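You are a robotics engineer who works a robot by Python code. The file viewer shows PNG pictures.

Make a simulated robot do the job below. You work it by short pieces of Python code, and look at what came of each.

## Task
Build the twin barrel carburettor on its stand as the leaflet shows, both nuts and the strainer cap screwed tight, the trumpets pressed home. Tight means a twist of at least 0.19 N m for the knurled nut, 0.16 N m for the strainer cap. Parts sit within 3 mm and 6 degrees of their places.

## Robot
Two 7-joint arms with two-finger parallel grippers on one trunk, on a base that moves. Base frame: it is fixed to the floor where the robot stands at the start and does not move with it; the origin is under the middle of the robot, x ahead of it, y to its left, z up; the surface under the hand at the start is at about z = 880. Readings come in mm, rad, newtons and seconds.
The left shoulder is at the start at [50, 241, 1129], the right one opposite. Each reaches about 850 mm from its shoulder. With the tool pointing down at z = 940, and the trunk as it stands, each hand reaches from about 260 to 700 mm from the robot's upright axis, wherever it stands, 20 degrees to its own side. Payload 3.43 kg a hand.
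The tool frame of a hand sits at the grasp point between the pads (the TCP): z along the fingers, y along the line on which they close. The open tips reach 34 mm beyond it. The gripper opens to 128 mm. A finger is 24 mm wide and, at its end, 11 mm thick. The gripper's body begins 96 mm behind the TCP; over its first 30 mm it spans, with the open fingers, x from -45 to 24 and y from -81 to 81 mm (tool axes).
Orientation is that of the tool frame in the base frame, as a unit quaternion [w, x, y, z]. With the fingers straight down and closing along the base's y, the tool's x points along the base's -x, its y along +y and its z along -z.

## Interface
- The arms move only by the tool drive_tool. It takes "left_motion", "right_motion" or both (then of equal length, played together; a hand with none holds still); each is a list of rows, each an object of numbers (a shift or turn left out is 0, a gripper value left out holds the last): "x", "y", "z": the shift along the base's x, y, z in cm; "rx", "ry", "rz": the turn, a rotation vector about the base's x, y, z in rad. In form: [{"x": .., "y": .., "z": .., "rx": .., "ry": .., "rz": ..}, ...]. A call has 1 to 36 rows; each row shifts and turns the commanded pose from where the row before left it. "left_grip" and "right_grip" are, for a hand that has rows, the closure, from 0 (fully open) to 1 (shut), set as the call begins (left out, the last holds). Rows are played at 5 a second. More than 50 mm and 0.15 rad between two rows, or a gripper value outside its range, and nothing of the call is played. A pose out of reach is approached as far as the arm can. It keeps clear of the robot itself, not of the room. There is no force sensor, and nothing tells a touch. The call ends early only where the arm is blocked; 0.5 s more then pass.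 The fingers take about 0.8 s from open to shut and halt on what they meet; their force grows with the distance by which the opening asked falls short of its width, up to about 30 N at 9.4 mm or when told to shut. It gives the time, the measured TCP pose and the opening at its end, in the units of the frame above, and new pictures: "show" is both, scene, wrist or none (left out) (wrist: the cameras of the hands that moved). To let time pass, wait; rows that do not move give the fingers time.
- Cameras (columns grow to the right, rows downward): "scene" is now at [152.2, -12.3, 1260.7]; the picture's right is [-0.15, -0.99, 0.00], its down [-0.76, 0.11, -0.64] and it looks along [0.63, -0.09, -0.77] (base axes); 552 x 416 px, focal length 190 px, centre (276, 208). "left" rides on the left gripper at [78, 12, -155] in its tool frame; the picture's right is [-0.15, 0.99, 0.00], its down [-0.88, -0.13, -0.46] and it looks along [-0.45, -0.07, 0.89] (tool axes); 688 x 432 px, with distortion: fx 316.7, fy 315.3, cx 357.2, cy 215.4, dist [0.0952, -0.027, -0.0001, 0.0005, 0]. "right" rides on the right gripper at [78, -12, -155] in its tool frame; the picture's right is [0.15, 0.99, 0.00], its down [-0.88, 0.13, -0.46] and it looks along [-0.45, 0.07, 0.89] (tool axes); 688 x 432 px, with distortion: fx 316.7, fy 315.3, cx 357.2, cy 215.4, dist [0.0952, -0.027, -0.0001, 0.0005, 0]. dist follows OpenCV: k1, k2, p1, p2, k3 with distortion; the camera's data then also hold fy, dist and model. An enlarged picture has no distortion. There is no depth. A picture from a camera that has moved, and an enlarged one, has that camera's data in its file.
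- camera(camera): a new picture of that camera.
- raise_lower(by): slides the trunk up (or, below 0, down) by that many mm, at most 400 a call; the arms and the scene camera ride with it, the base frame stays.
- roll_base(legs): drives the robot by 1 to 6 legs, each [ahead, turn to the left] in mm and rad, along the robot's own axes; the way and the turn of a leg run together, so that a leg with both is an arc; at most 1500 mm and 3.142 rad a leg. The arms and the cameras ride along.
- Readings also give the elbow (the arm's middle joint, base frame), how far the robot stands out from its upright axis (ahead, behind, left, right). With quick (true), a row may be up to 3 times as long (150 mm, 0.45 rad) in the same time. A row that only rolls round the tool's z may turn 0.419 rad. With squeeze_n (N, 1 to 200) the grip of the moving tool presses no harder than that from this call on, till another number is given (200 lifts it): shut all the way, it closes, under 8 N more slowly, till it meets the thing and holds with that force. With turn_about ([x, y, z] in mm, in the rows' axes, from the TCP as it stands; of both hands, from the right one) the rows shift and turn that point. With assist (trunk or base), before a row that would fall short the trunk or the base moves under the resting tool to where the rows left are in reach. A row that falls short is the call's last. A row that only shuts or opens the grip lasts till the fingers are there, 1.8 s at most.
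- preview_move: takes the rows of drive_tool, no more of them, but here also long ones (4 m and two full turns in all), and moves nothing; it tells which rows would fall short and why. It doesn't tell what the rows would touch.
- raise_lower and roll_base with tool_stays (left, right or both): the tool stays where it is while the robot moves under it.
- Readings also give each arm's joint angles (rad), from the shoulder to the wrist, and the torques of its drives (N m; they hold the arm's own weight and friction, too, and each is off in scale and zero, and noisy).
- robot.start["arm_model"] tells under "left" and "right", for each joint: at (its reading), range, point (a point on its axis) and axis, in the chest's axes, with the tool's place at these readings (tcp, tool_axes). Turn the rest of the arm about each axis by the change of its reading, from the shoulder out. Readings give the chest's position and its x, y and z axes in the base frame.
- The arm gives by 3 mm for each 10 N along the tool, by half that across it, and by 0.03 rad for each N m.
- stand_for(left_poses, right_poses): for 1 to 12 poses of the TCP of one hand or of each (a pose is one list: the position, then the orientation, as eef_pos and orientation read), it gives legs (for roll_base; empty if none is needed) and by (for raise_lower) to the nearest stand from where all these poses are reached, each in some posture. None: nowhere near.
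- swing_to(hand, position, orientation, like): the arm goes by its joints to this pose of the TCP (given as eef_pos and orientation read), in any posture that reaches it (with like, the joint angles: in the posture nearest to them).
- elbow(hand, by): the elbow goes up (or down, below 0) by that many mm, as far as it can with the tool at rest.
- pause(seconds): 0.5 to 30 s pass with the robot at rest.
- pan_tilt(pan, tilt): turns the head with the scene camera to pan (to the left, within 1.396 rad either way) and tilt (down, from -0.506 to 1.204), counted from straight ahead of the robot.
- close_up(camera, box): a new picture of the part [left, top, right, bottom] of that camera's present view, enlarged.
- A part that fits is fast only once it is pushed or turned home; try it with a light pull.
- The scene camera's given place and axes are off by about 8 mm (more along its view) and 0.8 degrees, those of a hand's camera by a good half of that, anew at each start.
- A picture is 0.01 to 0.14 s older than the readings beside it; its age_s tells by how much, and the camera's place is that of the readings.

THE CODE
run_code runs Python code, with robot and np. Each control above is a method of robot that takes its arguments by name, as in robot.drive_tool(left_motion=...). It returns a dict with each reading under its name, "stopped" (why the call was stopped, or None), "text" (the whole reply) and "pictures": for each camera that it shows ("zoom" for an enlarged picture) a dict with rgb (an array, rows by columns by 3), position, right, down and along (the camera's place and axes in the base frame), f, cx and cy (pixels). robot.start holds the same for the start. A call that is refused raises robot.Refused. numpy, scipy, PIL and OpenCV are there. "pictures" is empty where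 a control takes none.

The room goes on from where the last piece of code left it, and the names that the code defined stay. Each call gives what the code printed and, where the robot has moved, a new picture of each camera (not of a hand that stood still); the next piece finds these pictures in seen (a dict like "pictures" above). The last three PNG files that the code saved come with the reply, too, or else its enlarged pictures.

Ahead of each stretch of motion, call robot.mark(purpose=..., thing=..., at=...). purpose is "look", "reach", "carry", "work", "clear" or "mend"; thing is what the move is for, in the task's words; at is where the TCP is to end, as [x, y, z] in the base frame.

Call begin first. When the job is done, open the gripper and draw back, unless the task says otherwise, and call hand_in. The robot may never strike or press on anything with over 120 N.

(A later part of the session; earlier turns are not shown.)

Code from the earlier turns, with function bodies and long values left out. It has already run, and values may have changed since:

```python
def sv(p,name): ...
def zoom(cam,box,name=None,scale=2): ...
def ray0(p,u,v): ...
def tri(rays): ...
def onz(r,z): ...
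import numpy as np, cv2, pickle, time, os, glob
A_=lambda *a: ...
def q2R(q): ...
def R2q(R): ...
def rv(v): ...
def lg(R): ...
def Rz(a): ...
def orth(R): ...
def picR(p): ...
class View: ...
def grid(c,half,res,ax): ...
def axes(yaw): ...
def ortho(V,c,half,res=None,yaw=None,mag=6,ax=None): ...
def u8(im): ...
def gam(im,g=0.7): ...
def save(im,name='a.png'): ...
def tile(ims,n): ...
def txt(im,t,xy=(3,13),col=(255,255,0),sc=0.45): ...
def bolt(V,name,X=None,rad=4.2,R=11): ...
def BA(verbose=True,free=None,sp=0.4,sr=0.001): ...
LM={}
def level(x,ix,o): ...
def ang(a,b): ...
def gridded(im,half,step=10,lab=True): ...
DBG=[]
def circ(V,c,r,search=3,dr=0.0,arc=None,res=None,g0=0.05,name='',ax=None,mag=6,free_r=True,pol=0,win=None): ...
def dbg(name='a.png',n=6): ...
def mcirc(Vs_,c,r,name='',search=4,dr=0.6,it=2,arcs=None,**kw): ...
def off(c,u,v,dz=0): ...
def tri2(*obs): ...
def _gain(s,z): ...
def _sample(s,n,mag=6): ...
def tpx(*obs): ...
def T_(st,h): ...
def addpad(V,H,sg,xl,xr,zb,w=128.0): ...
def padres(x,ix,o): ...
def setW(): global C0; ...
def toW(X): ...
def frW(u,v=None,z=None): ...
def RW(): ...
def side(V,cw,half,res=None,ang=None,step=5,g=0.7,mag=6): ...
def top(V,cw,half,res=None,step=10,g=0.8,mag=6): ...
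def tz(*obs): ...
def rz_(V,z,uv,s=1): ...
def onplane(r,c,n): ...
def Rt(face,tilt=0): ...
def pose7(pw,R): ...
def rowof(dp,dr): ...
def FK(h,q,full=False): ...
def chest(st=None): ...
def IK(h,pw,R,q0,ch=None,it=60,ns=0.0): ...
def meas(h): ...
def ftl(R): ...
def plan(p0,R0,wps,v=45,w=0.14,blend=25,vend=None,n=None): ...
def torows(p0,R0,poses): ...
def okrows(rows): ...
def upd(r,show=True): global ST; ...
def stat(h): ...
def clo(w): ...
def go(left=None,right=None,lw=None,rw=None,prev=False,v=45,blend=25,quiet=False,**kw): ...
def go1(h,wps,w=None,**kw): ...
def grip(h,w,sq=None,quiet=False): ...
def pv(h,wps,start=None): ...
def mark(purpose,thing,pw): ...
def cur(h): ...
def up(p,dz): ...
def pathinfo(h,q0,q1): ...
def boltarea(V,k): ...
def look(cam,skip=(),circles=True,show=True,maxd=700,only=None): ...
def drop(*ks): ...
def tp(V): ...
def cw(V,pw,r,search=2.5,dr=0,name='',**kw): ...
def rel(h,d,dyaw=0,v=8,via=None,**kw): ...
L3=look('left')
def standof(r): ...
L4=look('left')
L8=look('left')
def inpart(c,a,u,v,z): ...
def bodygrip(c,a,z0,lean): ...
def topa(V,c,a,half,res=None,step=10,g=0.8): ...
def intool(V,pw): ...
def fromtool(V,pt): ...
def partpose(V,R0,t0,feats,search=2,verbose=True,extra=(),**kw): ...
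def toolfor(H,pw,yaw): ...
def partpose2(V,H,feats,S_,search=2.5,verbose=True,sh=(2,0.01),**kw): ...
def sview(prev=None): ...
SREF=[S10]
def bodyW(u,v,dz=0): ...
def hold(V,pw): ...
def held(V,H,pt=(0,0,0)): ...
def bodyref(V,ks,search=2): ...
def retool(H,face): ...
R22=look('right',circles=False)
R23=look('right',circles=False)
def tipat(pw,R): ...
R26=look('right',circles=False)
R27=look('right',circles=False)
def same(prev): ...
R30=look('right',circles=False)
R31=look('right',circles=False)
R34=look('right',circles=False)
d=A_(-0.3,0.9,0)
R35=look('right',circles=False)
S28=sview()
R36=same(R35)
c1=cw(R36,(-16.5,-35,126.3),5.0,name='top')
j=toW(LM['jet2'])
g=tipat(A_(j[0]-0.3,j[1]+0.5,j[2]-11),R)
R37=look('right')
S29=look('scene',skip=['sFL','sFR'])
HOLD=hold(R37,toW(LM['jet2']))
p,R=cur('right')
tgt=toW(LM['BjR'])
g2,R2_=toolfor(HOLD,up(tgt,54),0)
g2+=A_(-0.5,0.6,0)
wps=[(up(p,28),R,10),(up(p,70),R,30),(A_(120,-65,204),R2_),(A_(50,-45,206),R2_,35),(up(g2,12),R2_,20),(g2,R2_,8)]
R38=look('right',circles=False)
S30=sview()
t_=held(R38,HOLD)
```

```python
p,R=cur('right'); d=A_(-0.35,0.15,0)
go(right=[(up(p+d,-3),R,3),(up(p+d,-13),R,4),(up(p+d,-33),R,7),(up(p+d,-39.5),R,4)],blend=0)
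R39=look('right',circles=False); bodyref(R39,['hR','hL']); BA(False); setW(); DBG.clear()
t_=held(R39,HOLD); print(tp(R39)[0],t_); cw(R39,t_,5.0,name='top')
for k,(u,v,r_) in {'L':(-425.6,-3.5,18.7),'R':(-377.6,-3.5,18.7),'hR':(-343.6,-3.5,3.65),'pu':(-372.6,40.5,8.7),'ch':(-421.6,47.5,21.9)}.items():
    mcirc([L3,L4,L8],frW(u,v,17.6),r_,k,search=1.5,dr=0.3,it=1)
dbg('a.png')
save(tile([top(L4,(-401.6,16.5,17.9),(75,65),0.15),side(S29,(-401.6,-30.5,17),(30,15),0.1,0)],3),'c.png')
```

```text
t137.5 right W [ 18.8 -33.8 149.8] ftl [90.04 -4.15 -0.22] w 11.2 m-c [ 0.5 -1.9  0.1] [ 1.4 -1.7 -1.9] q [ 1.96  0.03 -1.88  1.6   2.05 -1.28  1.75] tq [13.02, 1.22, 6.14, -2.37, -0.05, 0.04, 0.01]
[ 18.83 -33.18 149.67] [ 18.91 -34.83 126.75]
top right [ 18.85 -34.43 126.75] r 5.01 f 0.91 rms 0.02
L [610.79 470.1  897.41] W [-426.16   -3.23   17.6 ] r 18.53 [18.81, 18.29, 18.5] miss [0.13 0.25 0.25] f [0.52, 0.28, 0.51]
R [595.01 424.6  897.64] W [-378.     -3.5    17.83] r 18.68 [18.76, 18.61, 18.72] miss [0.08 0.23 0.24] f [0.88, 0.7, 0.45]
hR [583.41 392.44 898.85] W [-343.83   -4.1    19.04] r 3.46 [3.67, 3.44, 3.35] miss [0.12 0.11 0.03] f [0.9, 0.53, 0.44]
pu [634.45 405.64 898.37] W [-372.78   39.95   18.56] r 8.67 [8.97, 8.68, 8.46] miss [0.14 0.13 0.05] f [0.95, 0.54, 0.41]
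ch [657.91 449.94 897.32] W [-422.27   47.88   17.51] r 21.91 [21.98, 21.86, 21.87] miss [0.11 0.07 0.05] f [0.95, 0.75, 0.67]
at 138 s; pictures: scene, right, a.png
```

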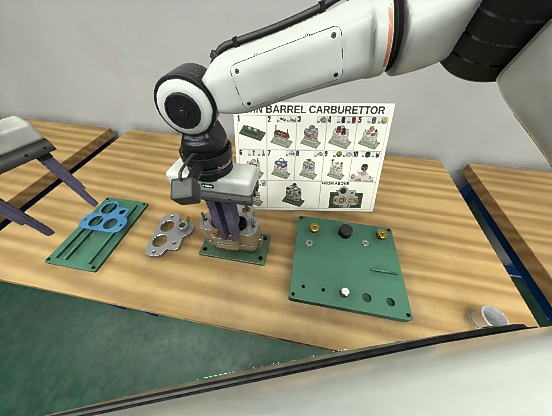

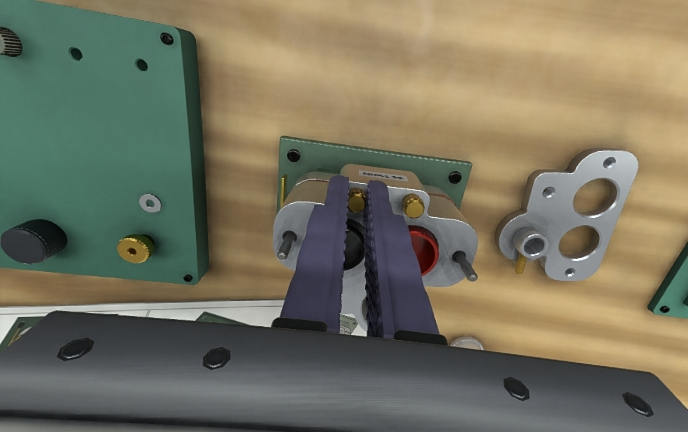

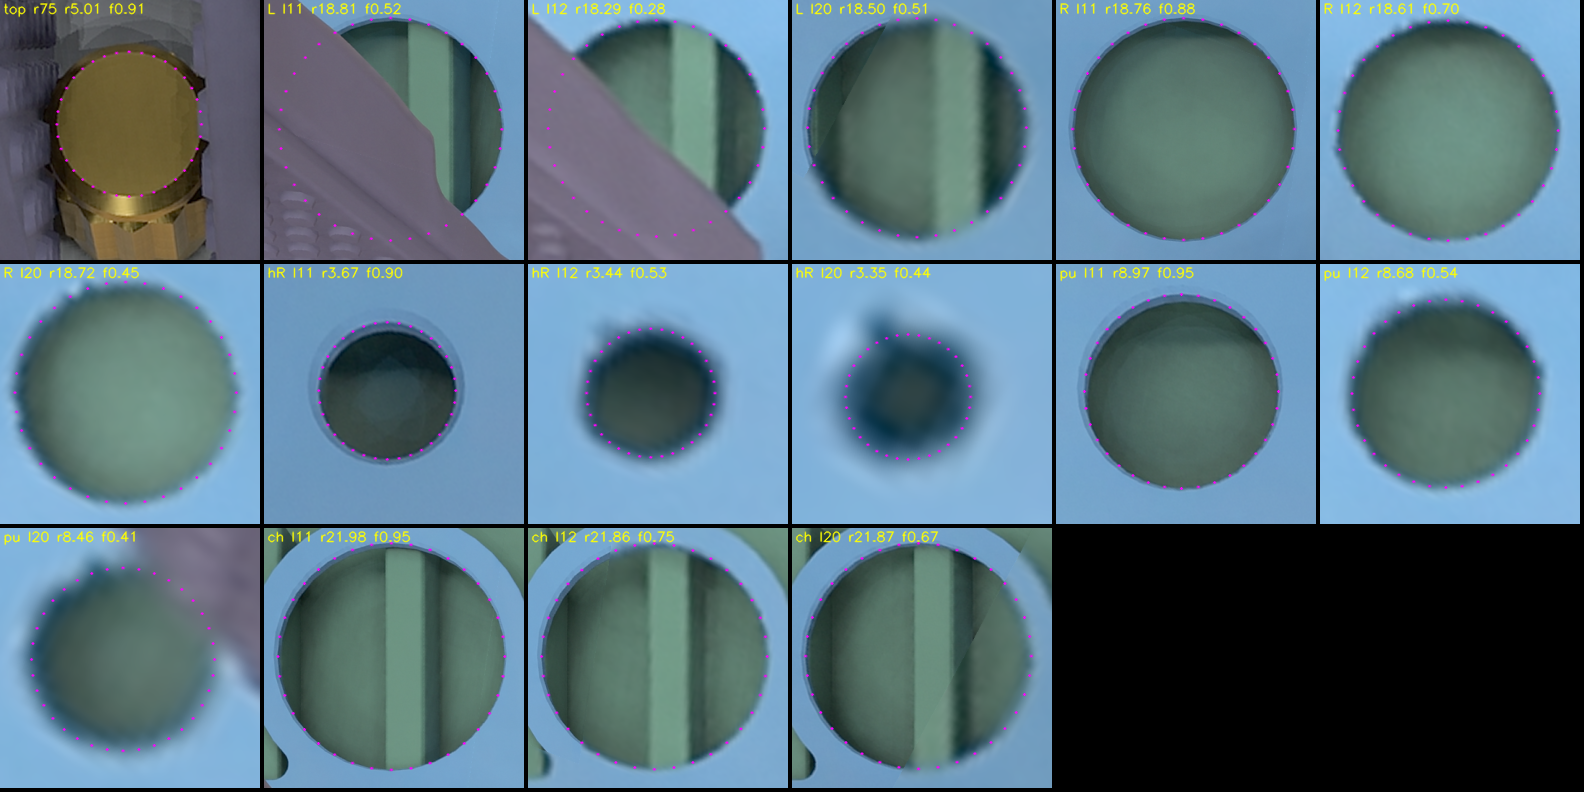

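```python
mark('clear','second jet',(343,54,130))
grip('right',22,quiet=True)
p,R=cur('right')
go(right=[(up(p,38),R,18),(A_(160,0,185),Rt(90)),(A_(343,54,130),Rt(90))],blend=25)
gc=A_(-401.9,-3.4,0); R=Rt(180,-4); g=tipat(A_(gc[0]+38.5,gc[1]+16.5,16.0),R)
wps=[(up(g,60),R),(up(g,12),R,14)]
go(left=wps,prev=True)
mark('reach','blue gasket',g)
go(left=wps,lw=101,blend=25)
L9=look('left'); S31=look('scene',skip=['sFL','sFR']); bodyref(S31,['hR','ch']); BA(2); setW(); SREF[0]=S31; save(tile(L9.ims+S31.ims,12),'b.png'); DBG.clear()
print(tp(L9)[0],ftl(tp(L9)[1]),g)
GF={'L':(-24,0,19.15),'R':(24,0,19.15),'hR':(58,0,4.07),'hL':(-58,0,4.07),'pu':(29,44,9.4),'ch':(-20,51,22.4)}
for k,f in GF.items(): cw(L9,(gc[0]+f[0],gc[1]+f[1],18.3),f[2],1,name=k,win=0.15,g0=0.02)
dbg('a.png')
save(tile([top(L9,(gc[0],gc[1]+20,18.3),(75,65),0.15),side(S31,(gc[0]+40,gc[1]-27,17),(30,15),0.1,0)],3),'c.png')
```

```text
t140.8 right W [343.7  50.6 129.9] ftl [90.16 -0.26  0.19] w 21.7 m-c [ 0.7 -3.4 -0.1] [-4.6  3.3  2.9] q [ 2.16  1.13 -2.18  2.22  1.73 -1.38  1.32] tq [9.27, -4.54, 6.07, -1.33, -0.15, -0.1, -0.02]
preview 8 every row is in reach
t142.7 left W [-364.5   11.4   63. ] ftl [180.16  -3.94   0.01] w 101.8 m-c [ 1.3 -1.7  1.1] [-0.2  1.   2.8] q [ 1.81  0.85 -2.18  1.16 -1.17  1.26 -1.71] tq [9.72, -2.07, 5.76, -0.72, 0.06, -0.09, 0.14]
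scene [-7.3   5.23  0.77 -7.9   3.33  4.55] sd [0.26 0.36 0.38 0.5  0.44 0.4 ]
left [-1.68 -0.25  1.53 12.38  0.69  1.23] sd [0.19 0.2  0.4  0.86 0.79 0.54]
right [ 0.84  2.05  6.83 -0.04 -4.57  5.21] sd [0.12 0.11 0.4  0.41 0.39 0.39]
76 left n 3 rms 0.05 dp [ 0.82 -0.13 -0.71 -0.15 -0.36  0.45] []
77 scene n 8 rms 0.03 dp [ 0.   -0.07 -0.05  0.12 -0.04 -0.02] []
[-364.64   12.32   62.23] [179.98  -3.9    0.15] [-365.77   13.1    49.92]
L left [-426.24   -3.47   18.3 ] r 19.15 f 0.76 rms 0.06
R left [-378.19   -3.48   18.3 ] r 19.09 f 0.73 rms 0.06
hR left [-344.12   -3.52   18.3 ] r 3.97 f 0.68 rms 0.05
hL left [-460.32   -3.41   18.3 ] r 4.12 f 0.79 rms 0.04
pu left [-373.16   40.65   18.3 ] r 9.31 f 0.68 rms 0.05
ch left [-422.2    47.72   18.3 ] r 22.40 f 0.81 rms 0.06
at 143 s; pictures: scene, right, left, b.png, a.png
```

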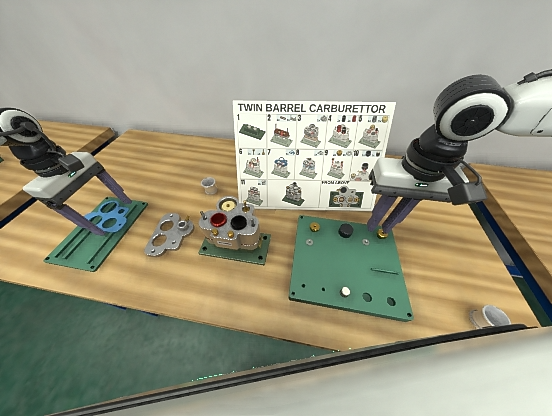

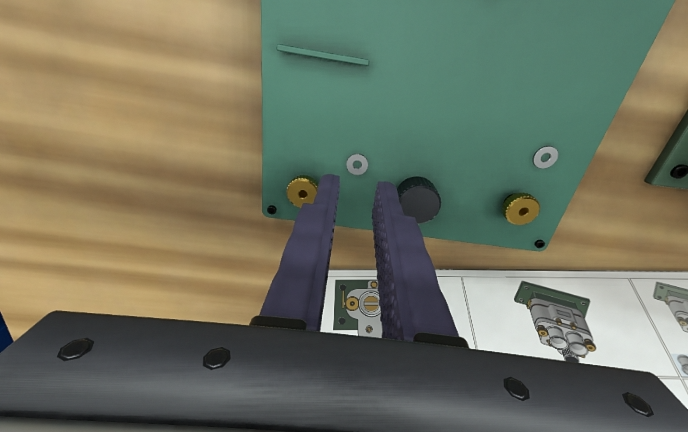

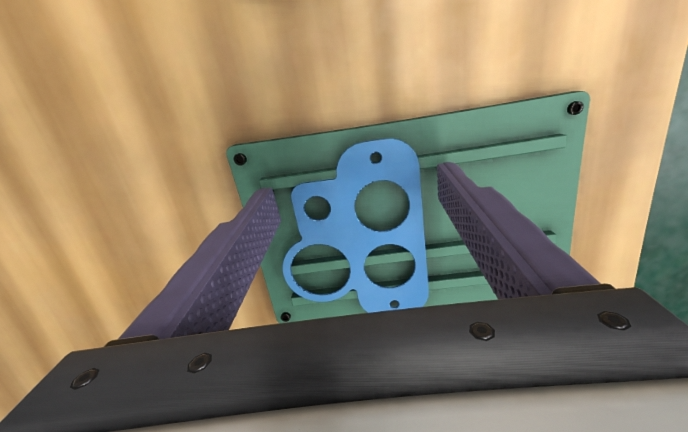

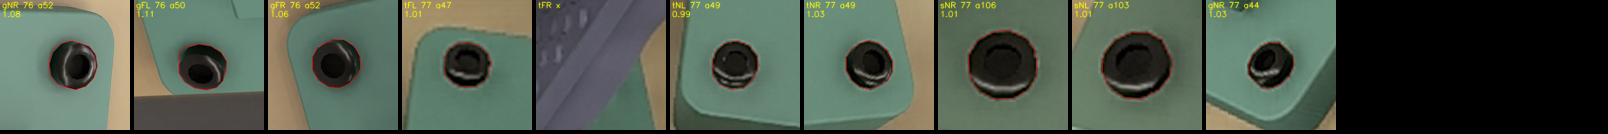

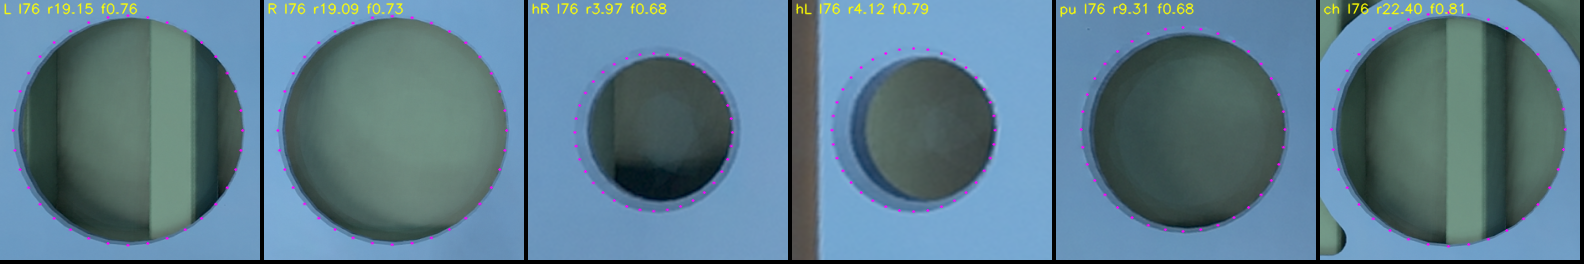

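```python
p,R=cur('left')
go(left=[(p+A_(-0.5,0.4,-12.3),R,4)])
L10=look('left'); BA(False); setW(); print(tp(L10)[0],ftl(tp(L10)[1]),'tip',fromtool(L10,(0,0,34)))
save(tile([side(sview(),(gc[0]+40,gc[1]-27,17),(30,15),0.07,0)],3),'c.png')
```

```text
t143.8 left W [-365.8   11.7   49.7] ftl [180.16  -3.94   0.01] w 101.8 m-c [ 0.4 -1.9  0.2] [-0.2  1.   2.8] q [ 1.78  0.84 -2.18  1.14 -1.17  1.24 -1.72] tq [9.81, -2.24, 6.11, -0.64, 0.05, -0.1, 0.09]
[-365.93   11.66   49.76] [180.01  -4.03   0.06] tip [-363.54   11.63   15.84]
at 144 s; pictures: scene, left
```

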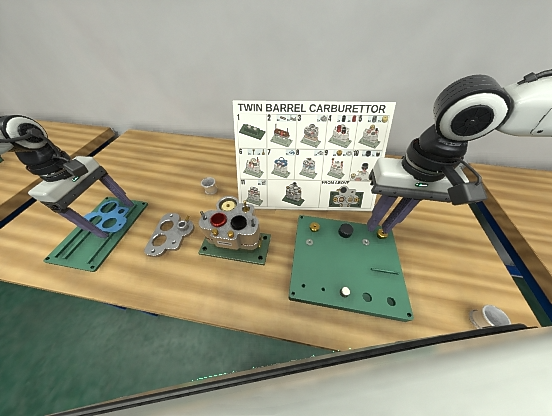

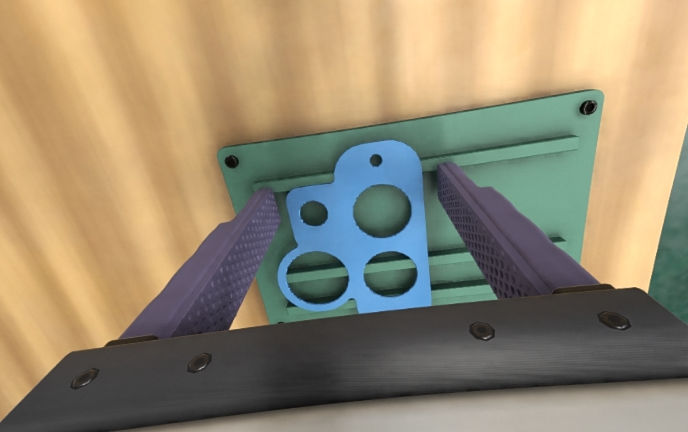

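```python
_tile=tile
def tile(ims,n):
    w=max(i.shape[1] for i in ims); return _tile(ims,max(1,min(n,len(ims),1900//(w+4))))
GF={'L':(-24,0,19.15),'R':(24,0,19.15),'hR':(58,0,4.1),'hL':(-58,0,4.1),'pu':(29,44,9.4),'ch':(-20,51,22.4)}
HOLD=hold(L10,(-402.15,-3.45,18.5)); HOLD[1][1]=float(intool(L10,(-402.15,-3.45,18.5))[1]-intool(L10,(-402.15,13.05,18.5))[1])
rel('left',(0,1.0,0),w=92,quiet=True)
grip('left',0,sq=20)
p,R=cur('left'); mark('carry','blue gasket',(37,17,146))
go(left=[(up(p,15),R,6)])
L11=look('left'); BA(False); setW(); S32=sview(); Rb_,tb_=L11.body()
Rp,tp_=partpose(L11,Rb_@HOLD[0],tb_+Rb_@HOLD[1],GF,search=2,win=0.15,g0=0.02); dbg('a.png',6)
zoom('scene',[60,175,152,244],'c.png')
```

```text
t145.2 left W [-364.8   12.4   49.3] ftl [180.15  -3.97   0.17] w 86.7 m-c [ 1.5 -2.2 -0.2] [-3.   0.5  2.7] q [ 1.78  0.84 -2.18  1.14 -1.17  1.24 -1.72] tq [10.1, -2.3, 5.65, -0.95, 0.14, -0.11, 0.05]
t146.4 left W [-367.3   12.2   65.4] ftl [180.22  -3.95   0.01] w 86.6 m-c [-1.  -2.3  0.9] [-0.2  0.9  4. ] q [ 1.81  0.84 -2.17  1.14 -1.17  1.27 -1.72] tq [9.57, -3.04, 6.03, -0.99, 0.17, -0.03, 0.07]
part W [-402.73   -3.73   34.54] rot deg [-0.02 -0.01  0.14] n 5 res 2.8 d [-0.    0.22  0.43] [-0.05  0.07  0.14]
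at 146 s; pictures: scene, left, a.png, c.png
```

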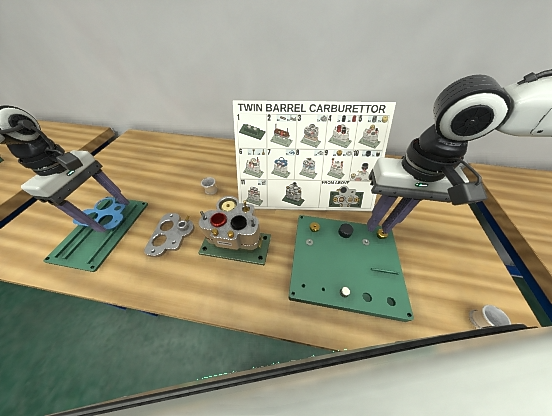

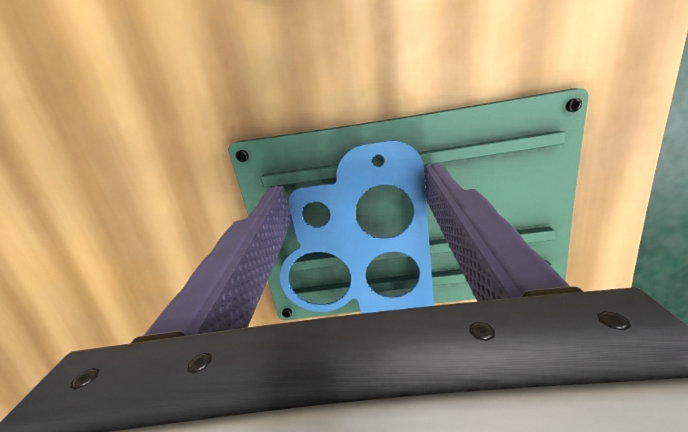

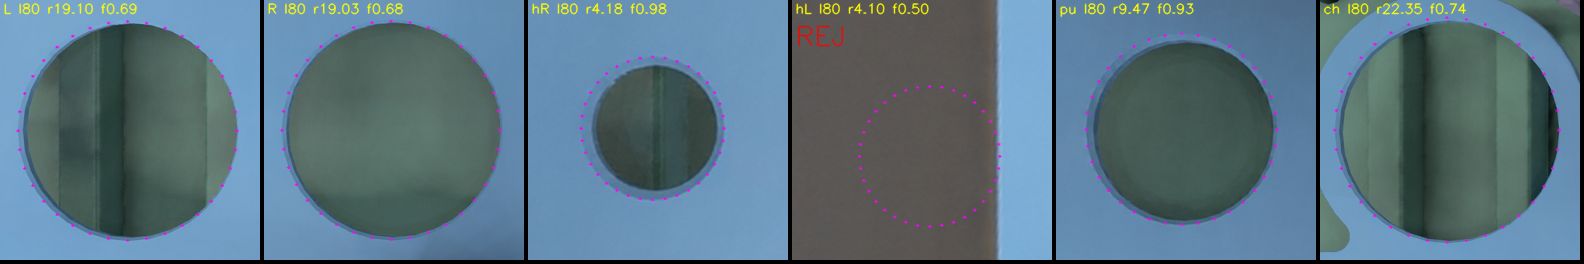

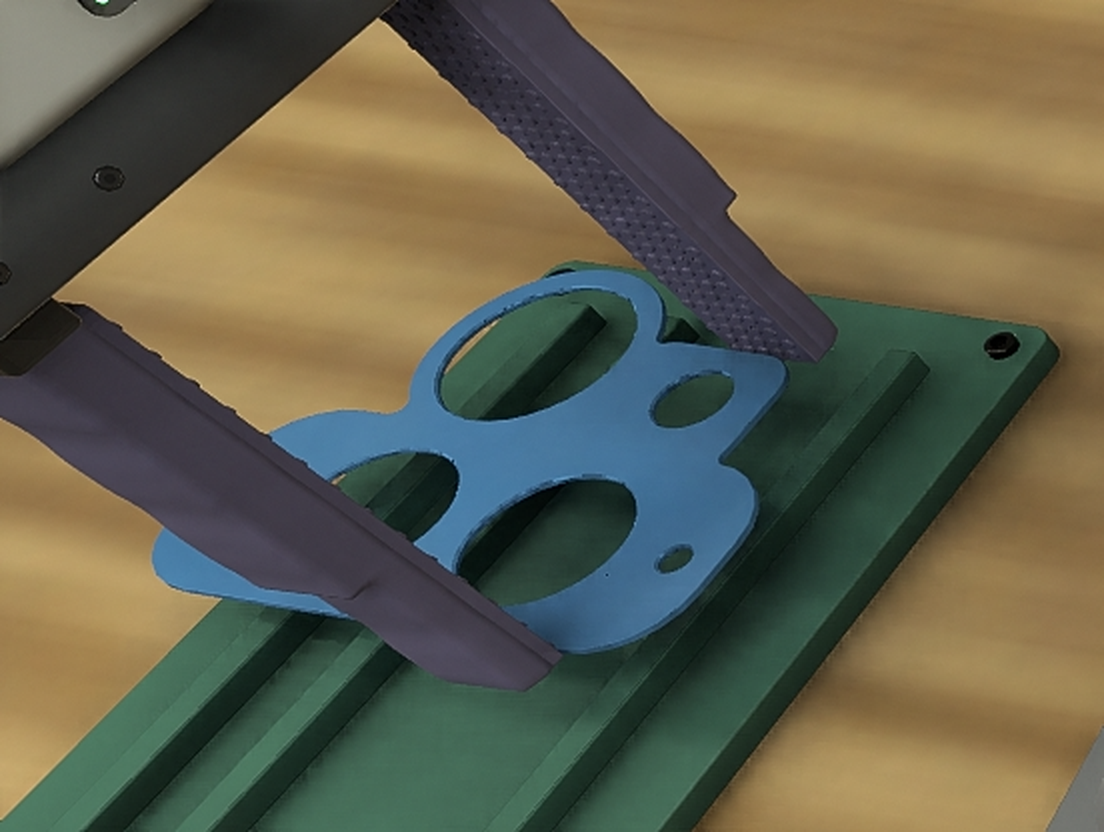

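```python
HOLD=(Rb_.T@Rp,Rb_.T@(tp_-tb_))
g2,R2_=toolfor(HOLD,(0.75,0.4,150),0.35); print(g2,ftl(R2_))
p,R=cur('left')
wps=[(up(p,45),R,25),(A_(-150,15,195),R2_,40),(up(g2,14)+A_(0,0.8,0),R2_,35),(g2+A_(0,0.8,0),R2_,8)]
go(left=wps,blend=25)
L12=look('left',circles=False); S33=look('scene',skip=['sFL','sFR']); bodyref(L12,['hR']); BA(2); setW(); SREF[0]=S33; DBG.clear(); save(tile(L12.ims+S33.ims,12),'b.png')
GF2={k:v for k,v in GF.items() if k!='hL'}
Rp,tp_,HOLD=partpose2(L12,HOLD,GF2,[],search=1.5,win=0.15,g0=0.02); print(tp(L12)[0],cur('left')[0]); 
for k in ('hL','hR','L'): f=GF[k]; cw(S33,toW(tp_+Rp@A_(f[0],f[1],-0.4)),f[2]-0.45,1.5,name=k)
dbg('a.png',6)
save(tile([top(L12,(58.5,0.5,138.5),8,0.04,2),top(L12,(30,44.5,142),12,0.06,2)],2),'c.png')
```

```text
[ 37.16  17.11 180.8 ] [180.21  -3.96   0.  ]
t150.0 left W [ 38.   15.7 180.3] ftl [180.21  -3.97   0.17] w 86.6 m-c [ 0.8 -2.3 -0.5] [-2.9 -0.3  0. ] q [ 2.09  0.29 -1.97  1.72 -1.05  1.24 -0.65] tq [8.97, 2.05, 5.79, -1.75, 0.14, -0.14, 0.12]
scene [-7.26  5.26  0.75 -7.91  3.2   4.5 ] sd [0.26 0.36 0.37 0.49 0.43 0.38]
left [-1.69 -0.26  1.52 12.54  0.68  1.33] sd [0.18 0.19 0.4  0.82 0.77 0.51]
right [ 0.85  2.03  6.85 -0.04 -4.49  5.14] sd [0.12 0.11 0.4  0.41 0.39 0.37]
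82 left n 3 rms 0.07 dp [-0.18 -0.5   0.31 -0.33  0.01 -0.67] []
83 scene n 6 rms 0.02 dp [ 0.02 -0.06  0.03  0.05  0.   -0.01] []
part W [  1.98  -0.98 149.71] rot deg [-0.2   0.11  0.1 ] n 5 res 3.1 slip [-0.09 -0.07  0.15] [ 0.01 -0.12  0.07] dp [-0.18 -0.51  0.31 -0.32  0.01 -0.7 ]
[ 38.52  15.65 180.61] [ 37.16  17.91 180.81]
hL scene [-55.49  -2.2  149.42] r 3.40 f 1.00 rms 0.11
hR scene [ 60.    -1.33 149.2 ] r 3.70 f 0.81 rms 0.09
L scene [-21.99  -1.66 149.35] r 18.59 f 0.45 rms 0.09
at 150 s; pictures: scene, left, b.png, a.png, c.png
```

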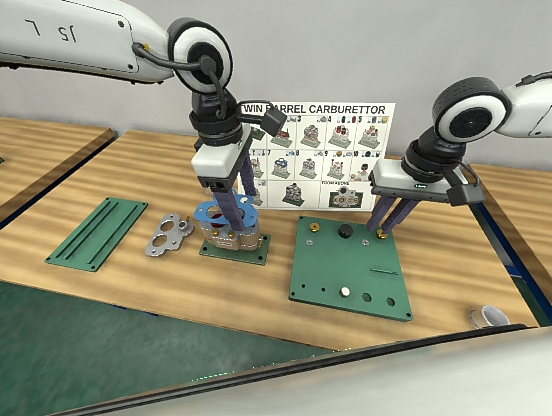

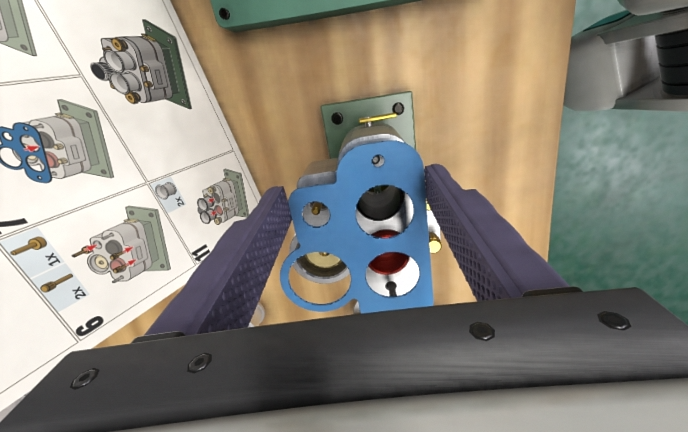

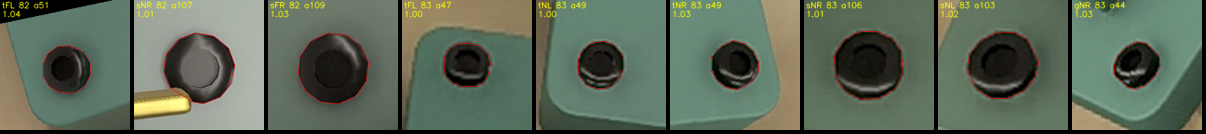

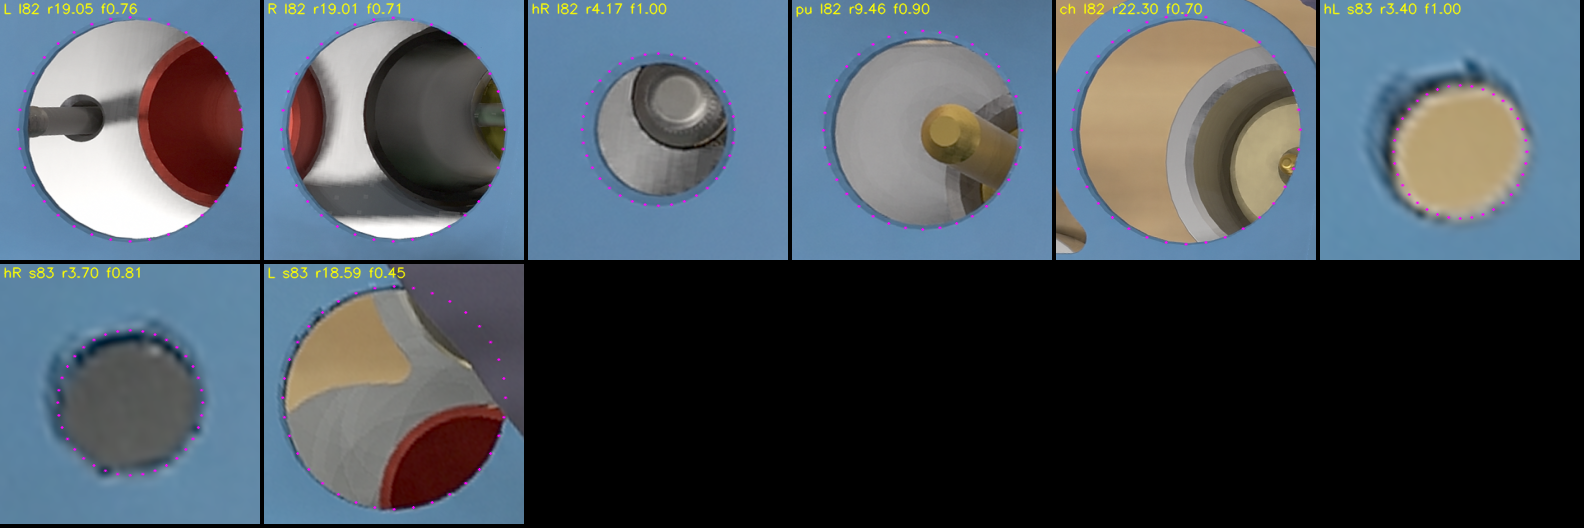

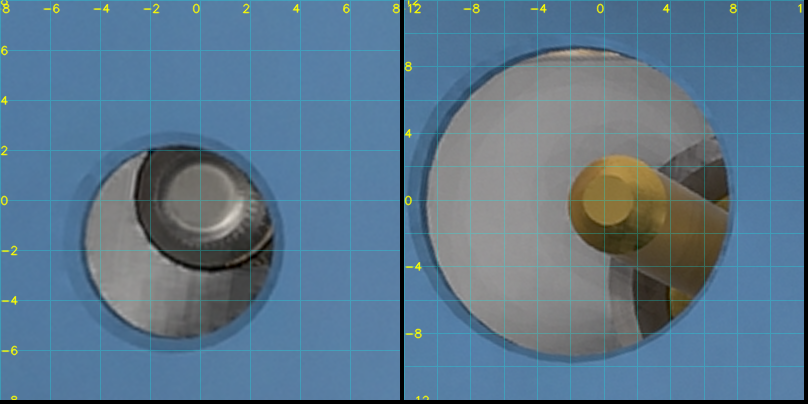

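```python
for k,u in (('sR',58.5),('sL',-57.5)):
    for V in (R22,R23,R26,R27,R30,R31,R34,R38,S31):
        c,rr,f,rms=circ(V,frW(u,0.1,138.5),1.5,1.0,name=k); print(k,V.id,toW(c).round(2),round(rr,2),round(f,2))
dbg('a.png',7)
```

```text
sR 47 [ 58.84   0.38 138.5 ] 1.53 0.72
sR 49 [ 58.86   0.4  138.5 ] 1.55 0.68
sR 53 [ 58.73   0.49 138.5 ] 1.38 0.78
sR 55 [ 58.67   0.42 138.5 ] 1.37 0.78
sR 59 [ 58.71   0.39 138.5 ] 1.41 0.55
sR 61 [ 58.64   0.36 138.5 ] 1.37 0.78
sR 66 [ 58.89   1.11 138.5 ] 1.66 0.72
sR 73 [ 58.71   1.08 138.5 ] 1.64 0.84
sR 77 [ 59.09  -0.95 138.5 ] 1.36 0.48
sL 47 [-57.59  -0.6  138.5 ] 1.53 0.8
sL 49 [-57.59  -0.58 138.5 ] 1.54 0.81
sL 53 [-57.9  -0.5 138.5] 1.38 0.85
sL 55 [-57.87  -0.61 138.5 ] 1.37 0.89
sL 59 [-57.86  -0.54 138.5 ] 1.38 0.84
sL 61 [-57.74  -0.87 138.5 ] 1.57 0.71
sL 66 [-57.95  -0.86 138.5 ] 1.69 0.11
sL 73 [-57.63   0.1  138.5 ] 1.55 0.57
sL 77 [-57.73  -0.61 138.5 ] 1.29 0.36
at 150 s; pictures: a.png
```

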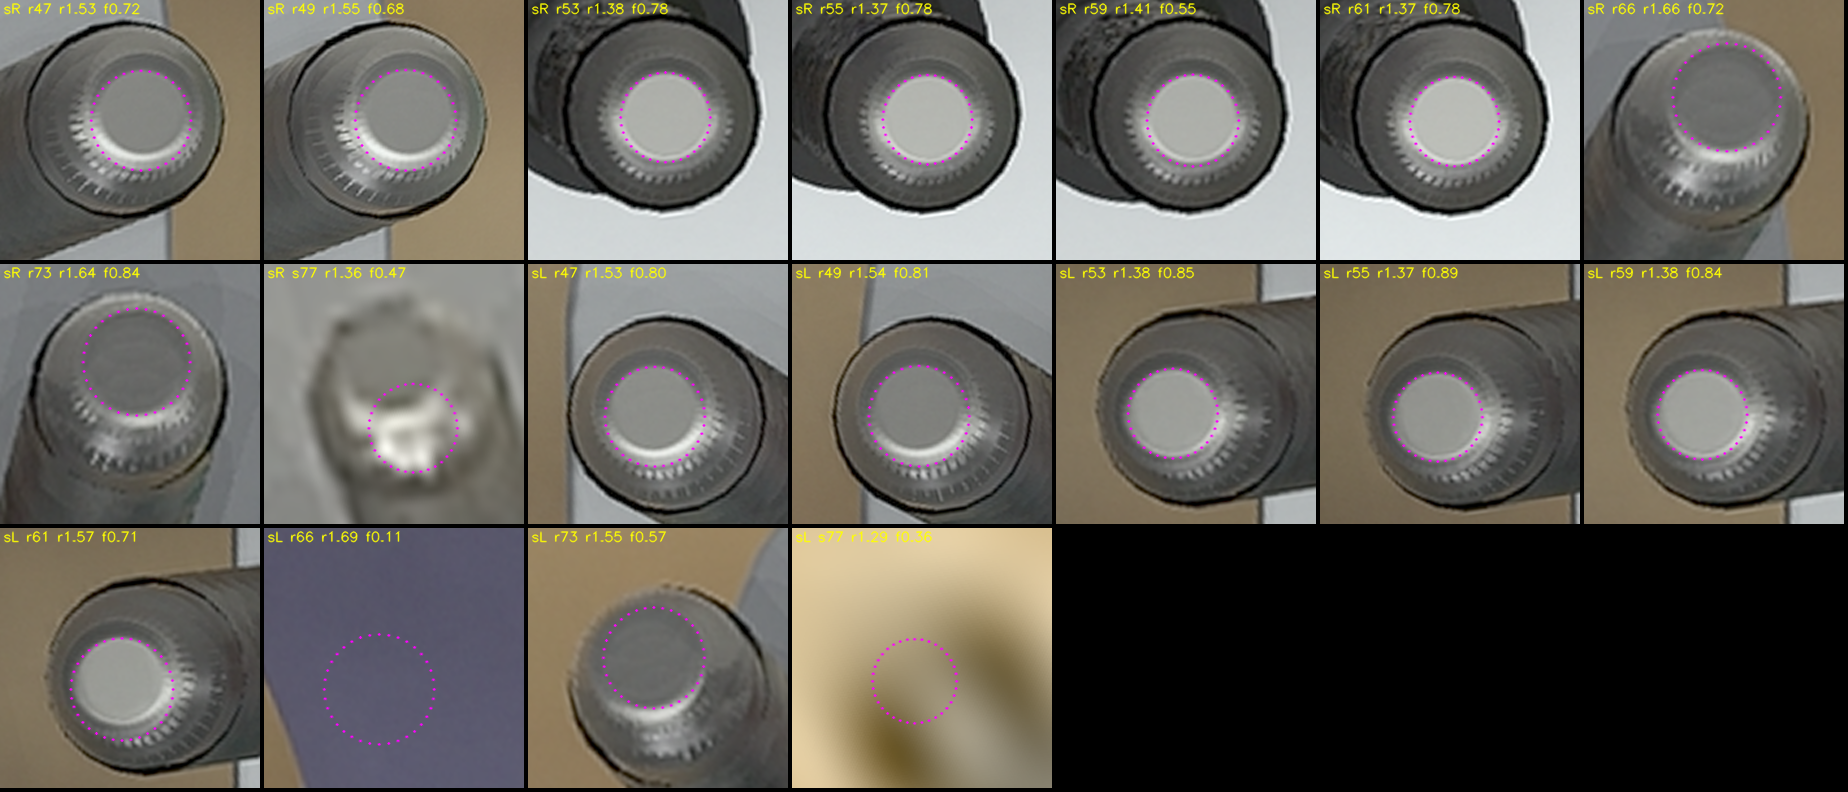

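```python
STUD={'R':A_(58.7,0.4,139.3),'L':A_(-57.5,-0.6,139.3)}
p,R=cur('left'); d=A_(-1.2,1.25,0); R=Rz(np.radians(0.35))@R
go(left=[(up(p+d,-3),R,3),(up(p+d,-26),R,5)],blend=0)
L13=look('left',circles=False); BA(False); setW(); S34=sview()
Rp,tp_,HOLD=partpose2(L13,HOLD,GF2,[],search=1.5,win=0.15,g0=0.02); print(tp(L13)[0],cur('left')[0],len(L13.obs)); 
cw(L13,(25.1,0.8,120.4),15.15,1.5,name='black'); cw(L13,(-22.7,0.3,120.4),15.15,1.5,name='red')
dbg('a.png',6); zoom('scene',[188,175,280,244],'c.png')
```

```text
t151.7 left W [ 35.1  17.5 155.3] ftl [180.62  -4.06   0.25] w 86.6 m-c [-0.8 -1.6  0.5] [-4.3 -1.9  1.1] q [ 2.06  0.27 -2.02  1.72 -1.08  1.18 -0.64] tq [9.13, 0.8, 6.34, -0.94, 0.04, -0.17, 0.1]
part W [  0.38   0.26 123.67] rot deg [0.06 0.16 0.54] n 5 res 0.6 slip [-0.01  0.01  0.25] [ 0.21 -0.1   0.  ] dp [-0.87 -1.39 -0.44 -0.33  0.25 -0.02]
[ 36.76  17.16 154.87] [ 36.    19.16 154.82] 2
black left [ 25.18   0.83 120.4 ] r 15.15 f 0.97 rms 0.05
red left [-23.03   0.06 120.4 ] r 15.07 f 0.97 rms 0.07
at 152 s; pictures: scene, left, a.png, c.png
```

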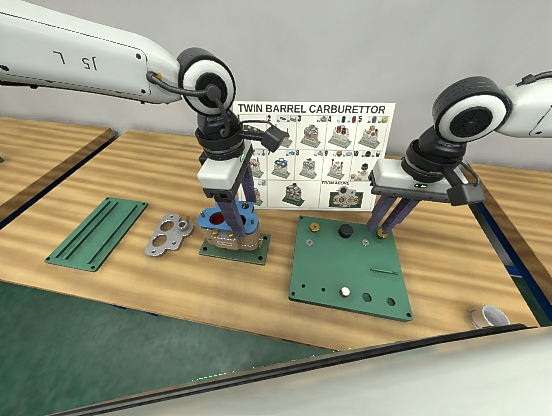

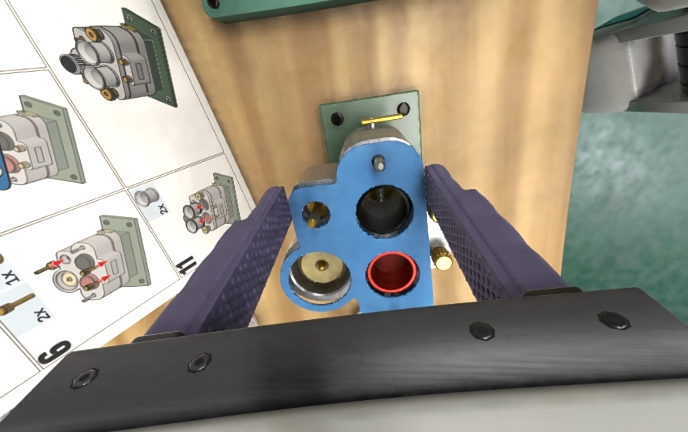

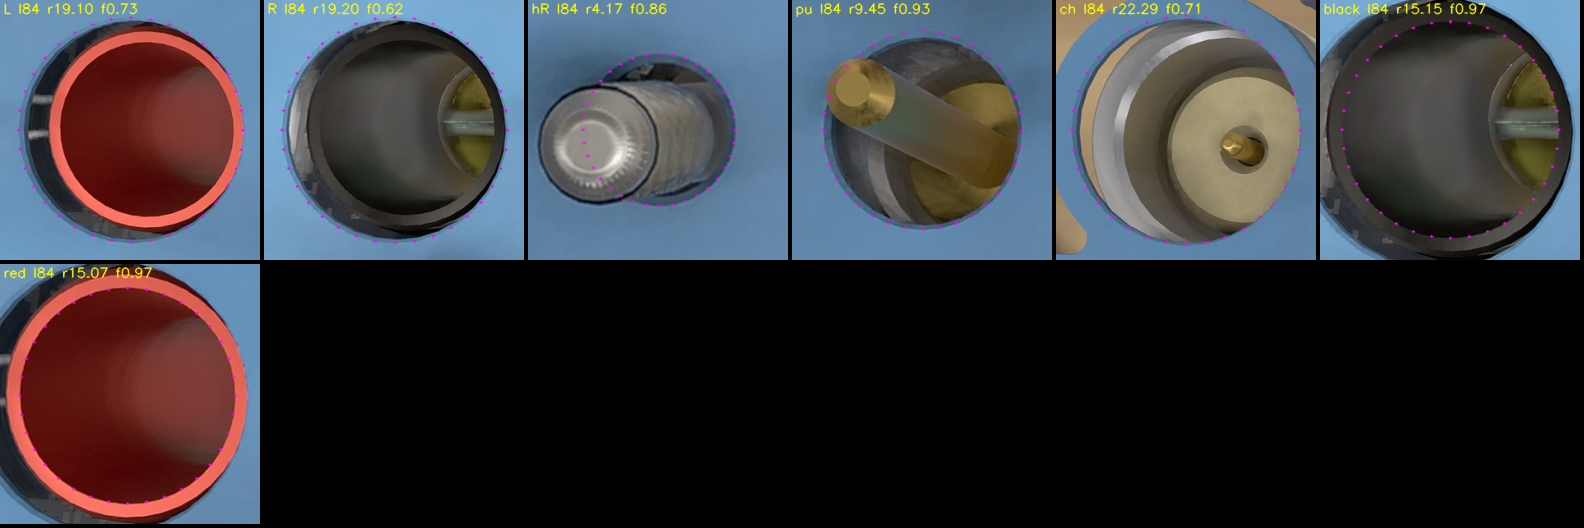

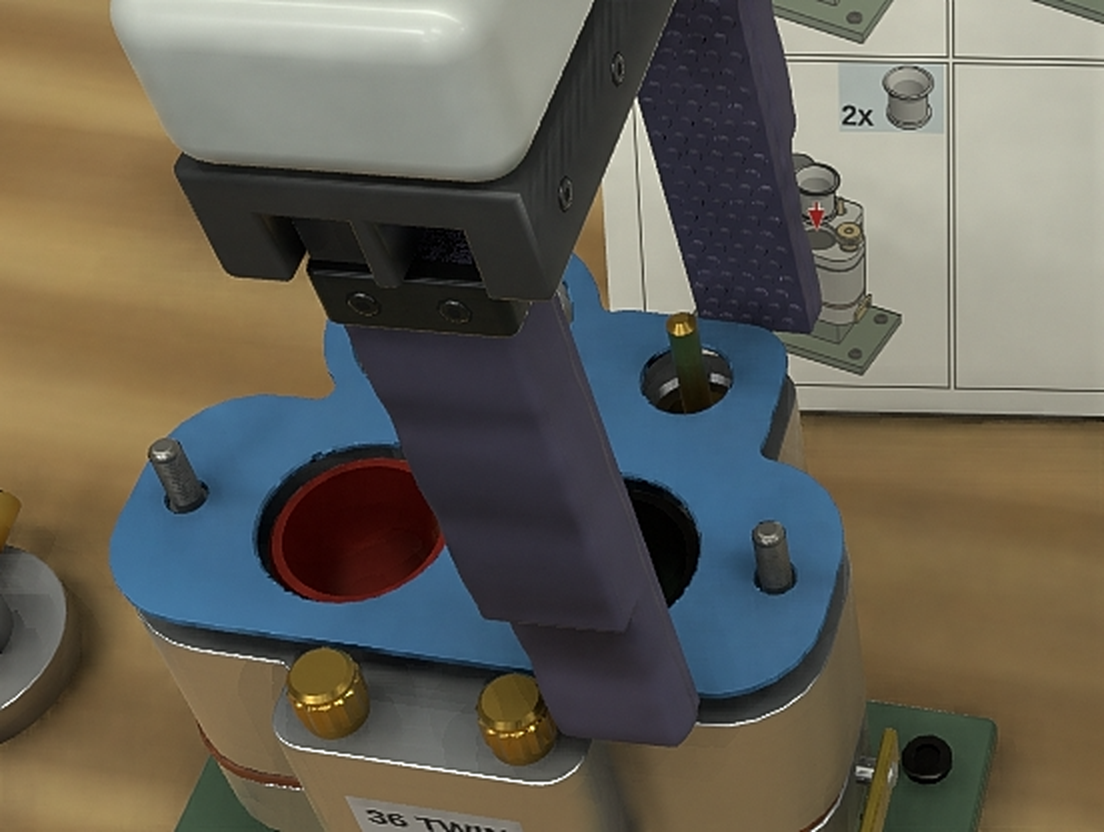

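```python
p,R=cur('left'); d=A_(0.5,0.1,0)
go(left=[(up(p+d,-7.4),R,2.5)],blend=0)
L14=look('left',circles=False); BA(False); setW()
Rp,tp_,HOLD=partpose2(L14,HOLD,GF2,[],search=1.5,win=0.15,g0=0.02); DBG.clear()
mark('clear','blue gasket',(37,17,190))
grip('left',98,quiet=True)
L15=same(L14); GAS=partpose(L15,Rp,tp_-A_(0,0,1.8),GF2,search=2,win=0.15,g0=0.02); dbg('a.png'); zoom('scene',[188,185,280,254],'c.png')
cR,cL,cP=[toW(LM[k]) for k in ('covHR','covHL','covP')]; cc=(cR+cL)/2; ca=np.degrees(np.arctan2(*(cR-cL)[1::-1])); print(cc,ca,np.linalg.norm(cR-cL))
save(topa(L8,inpart(cc,ca,0,25,cc[2]),ca,(80,65),0.125),'b.png')
```

```text
t152.8 left W [ 38.   18.2 147.6] ftl [180.63  -4.04   0.09] w 86.6 m-c [ 1.5 -1.1  0.2] [-1.6 -1.4  1.2] q [ 2.05  0.27 -2.03  1.73 -1.09  1.16 -0.63] tq [8.84, 0.58, 6.24, -1.5, 0.03, -0.29, 0.03]
part W [  1.48   0.69 117.41] rot deg [-0.92  0.79  0.56] n 3 res 0.6 slip [ 0.2   0.05 -1.19] [-0.91 -0.54 -0.12] dp [-0.44  0.37 -0.26  0.15  0.13 -0.07]
part W [  1.25   0.61 114.83] rot deg [-0.34  0.33  0.44] n 3 res 0.1 d [ 0.    0.24 -0.78] [-0.61 -0.41 -0.12]
[-212.43   -3.29   12.24] -83.94208067671337 116.0942824937886
at 154 s; pictures: scene, left, a.png, c.png, b.png
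```

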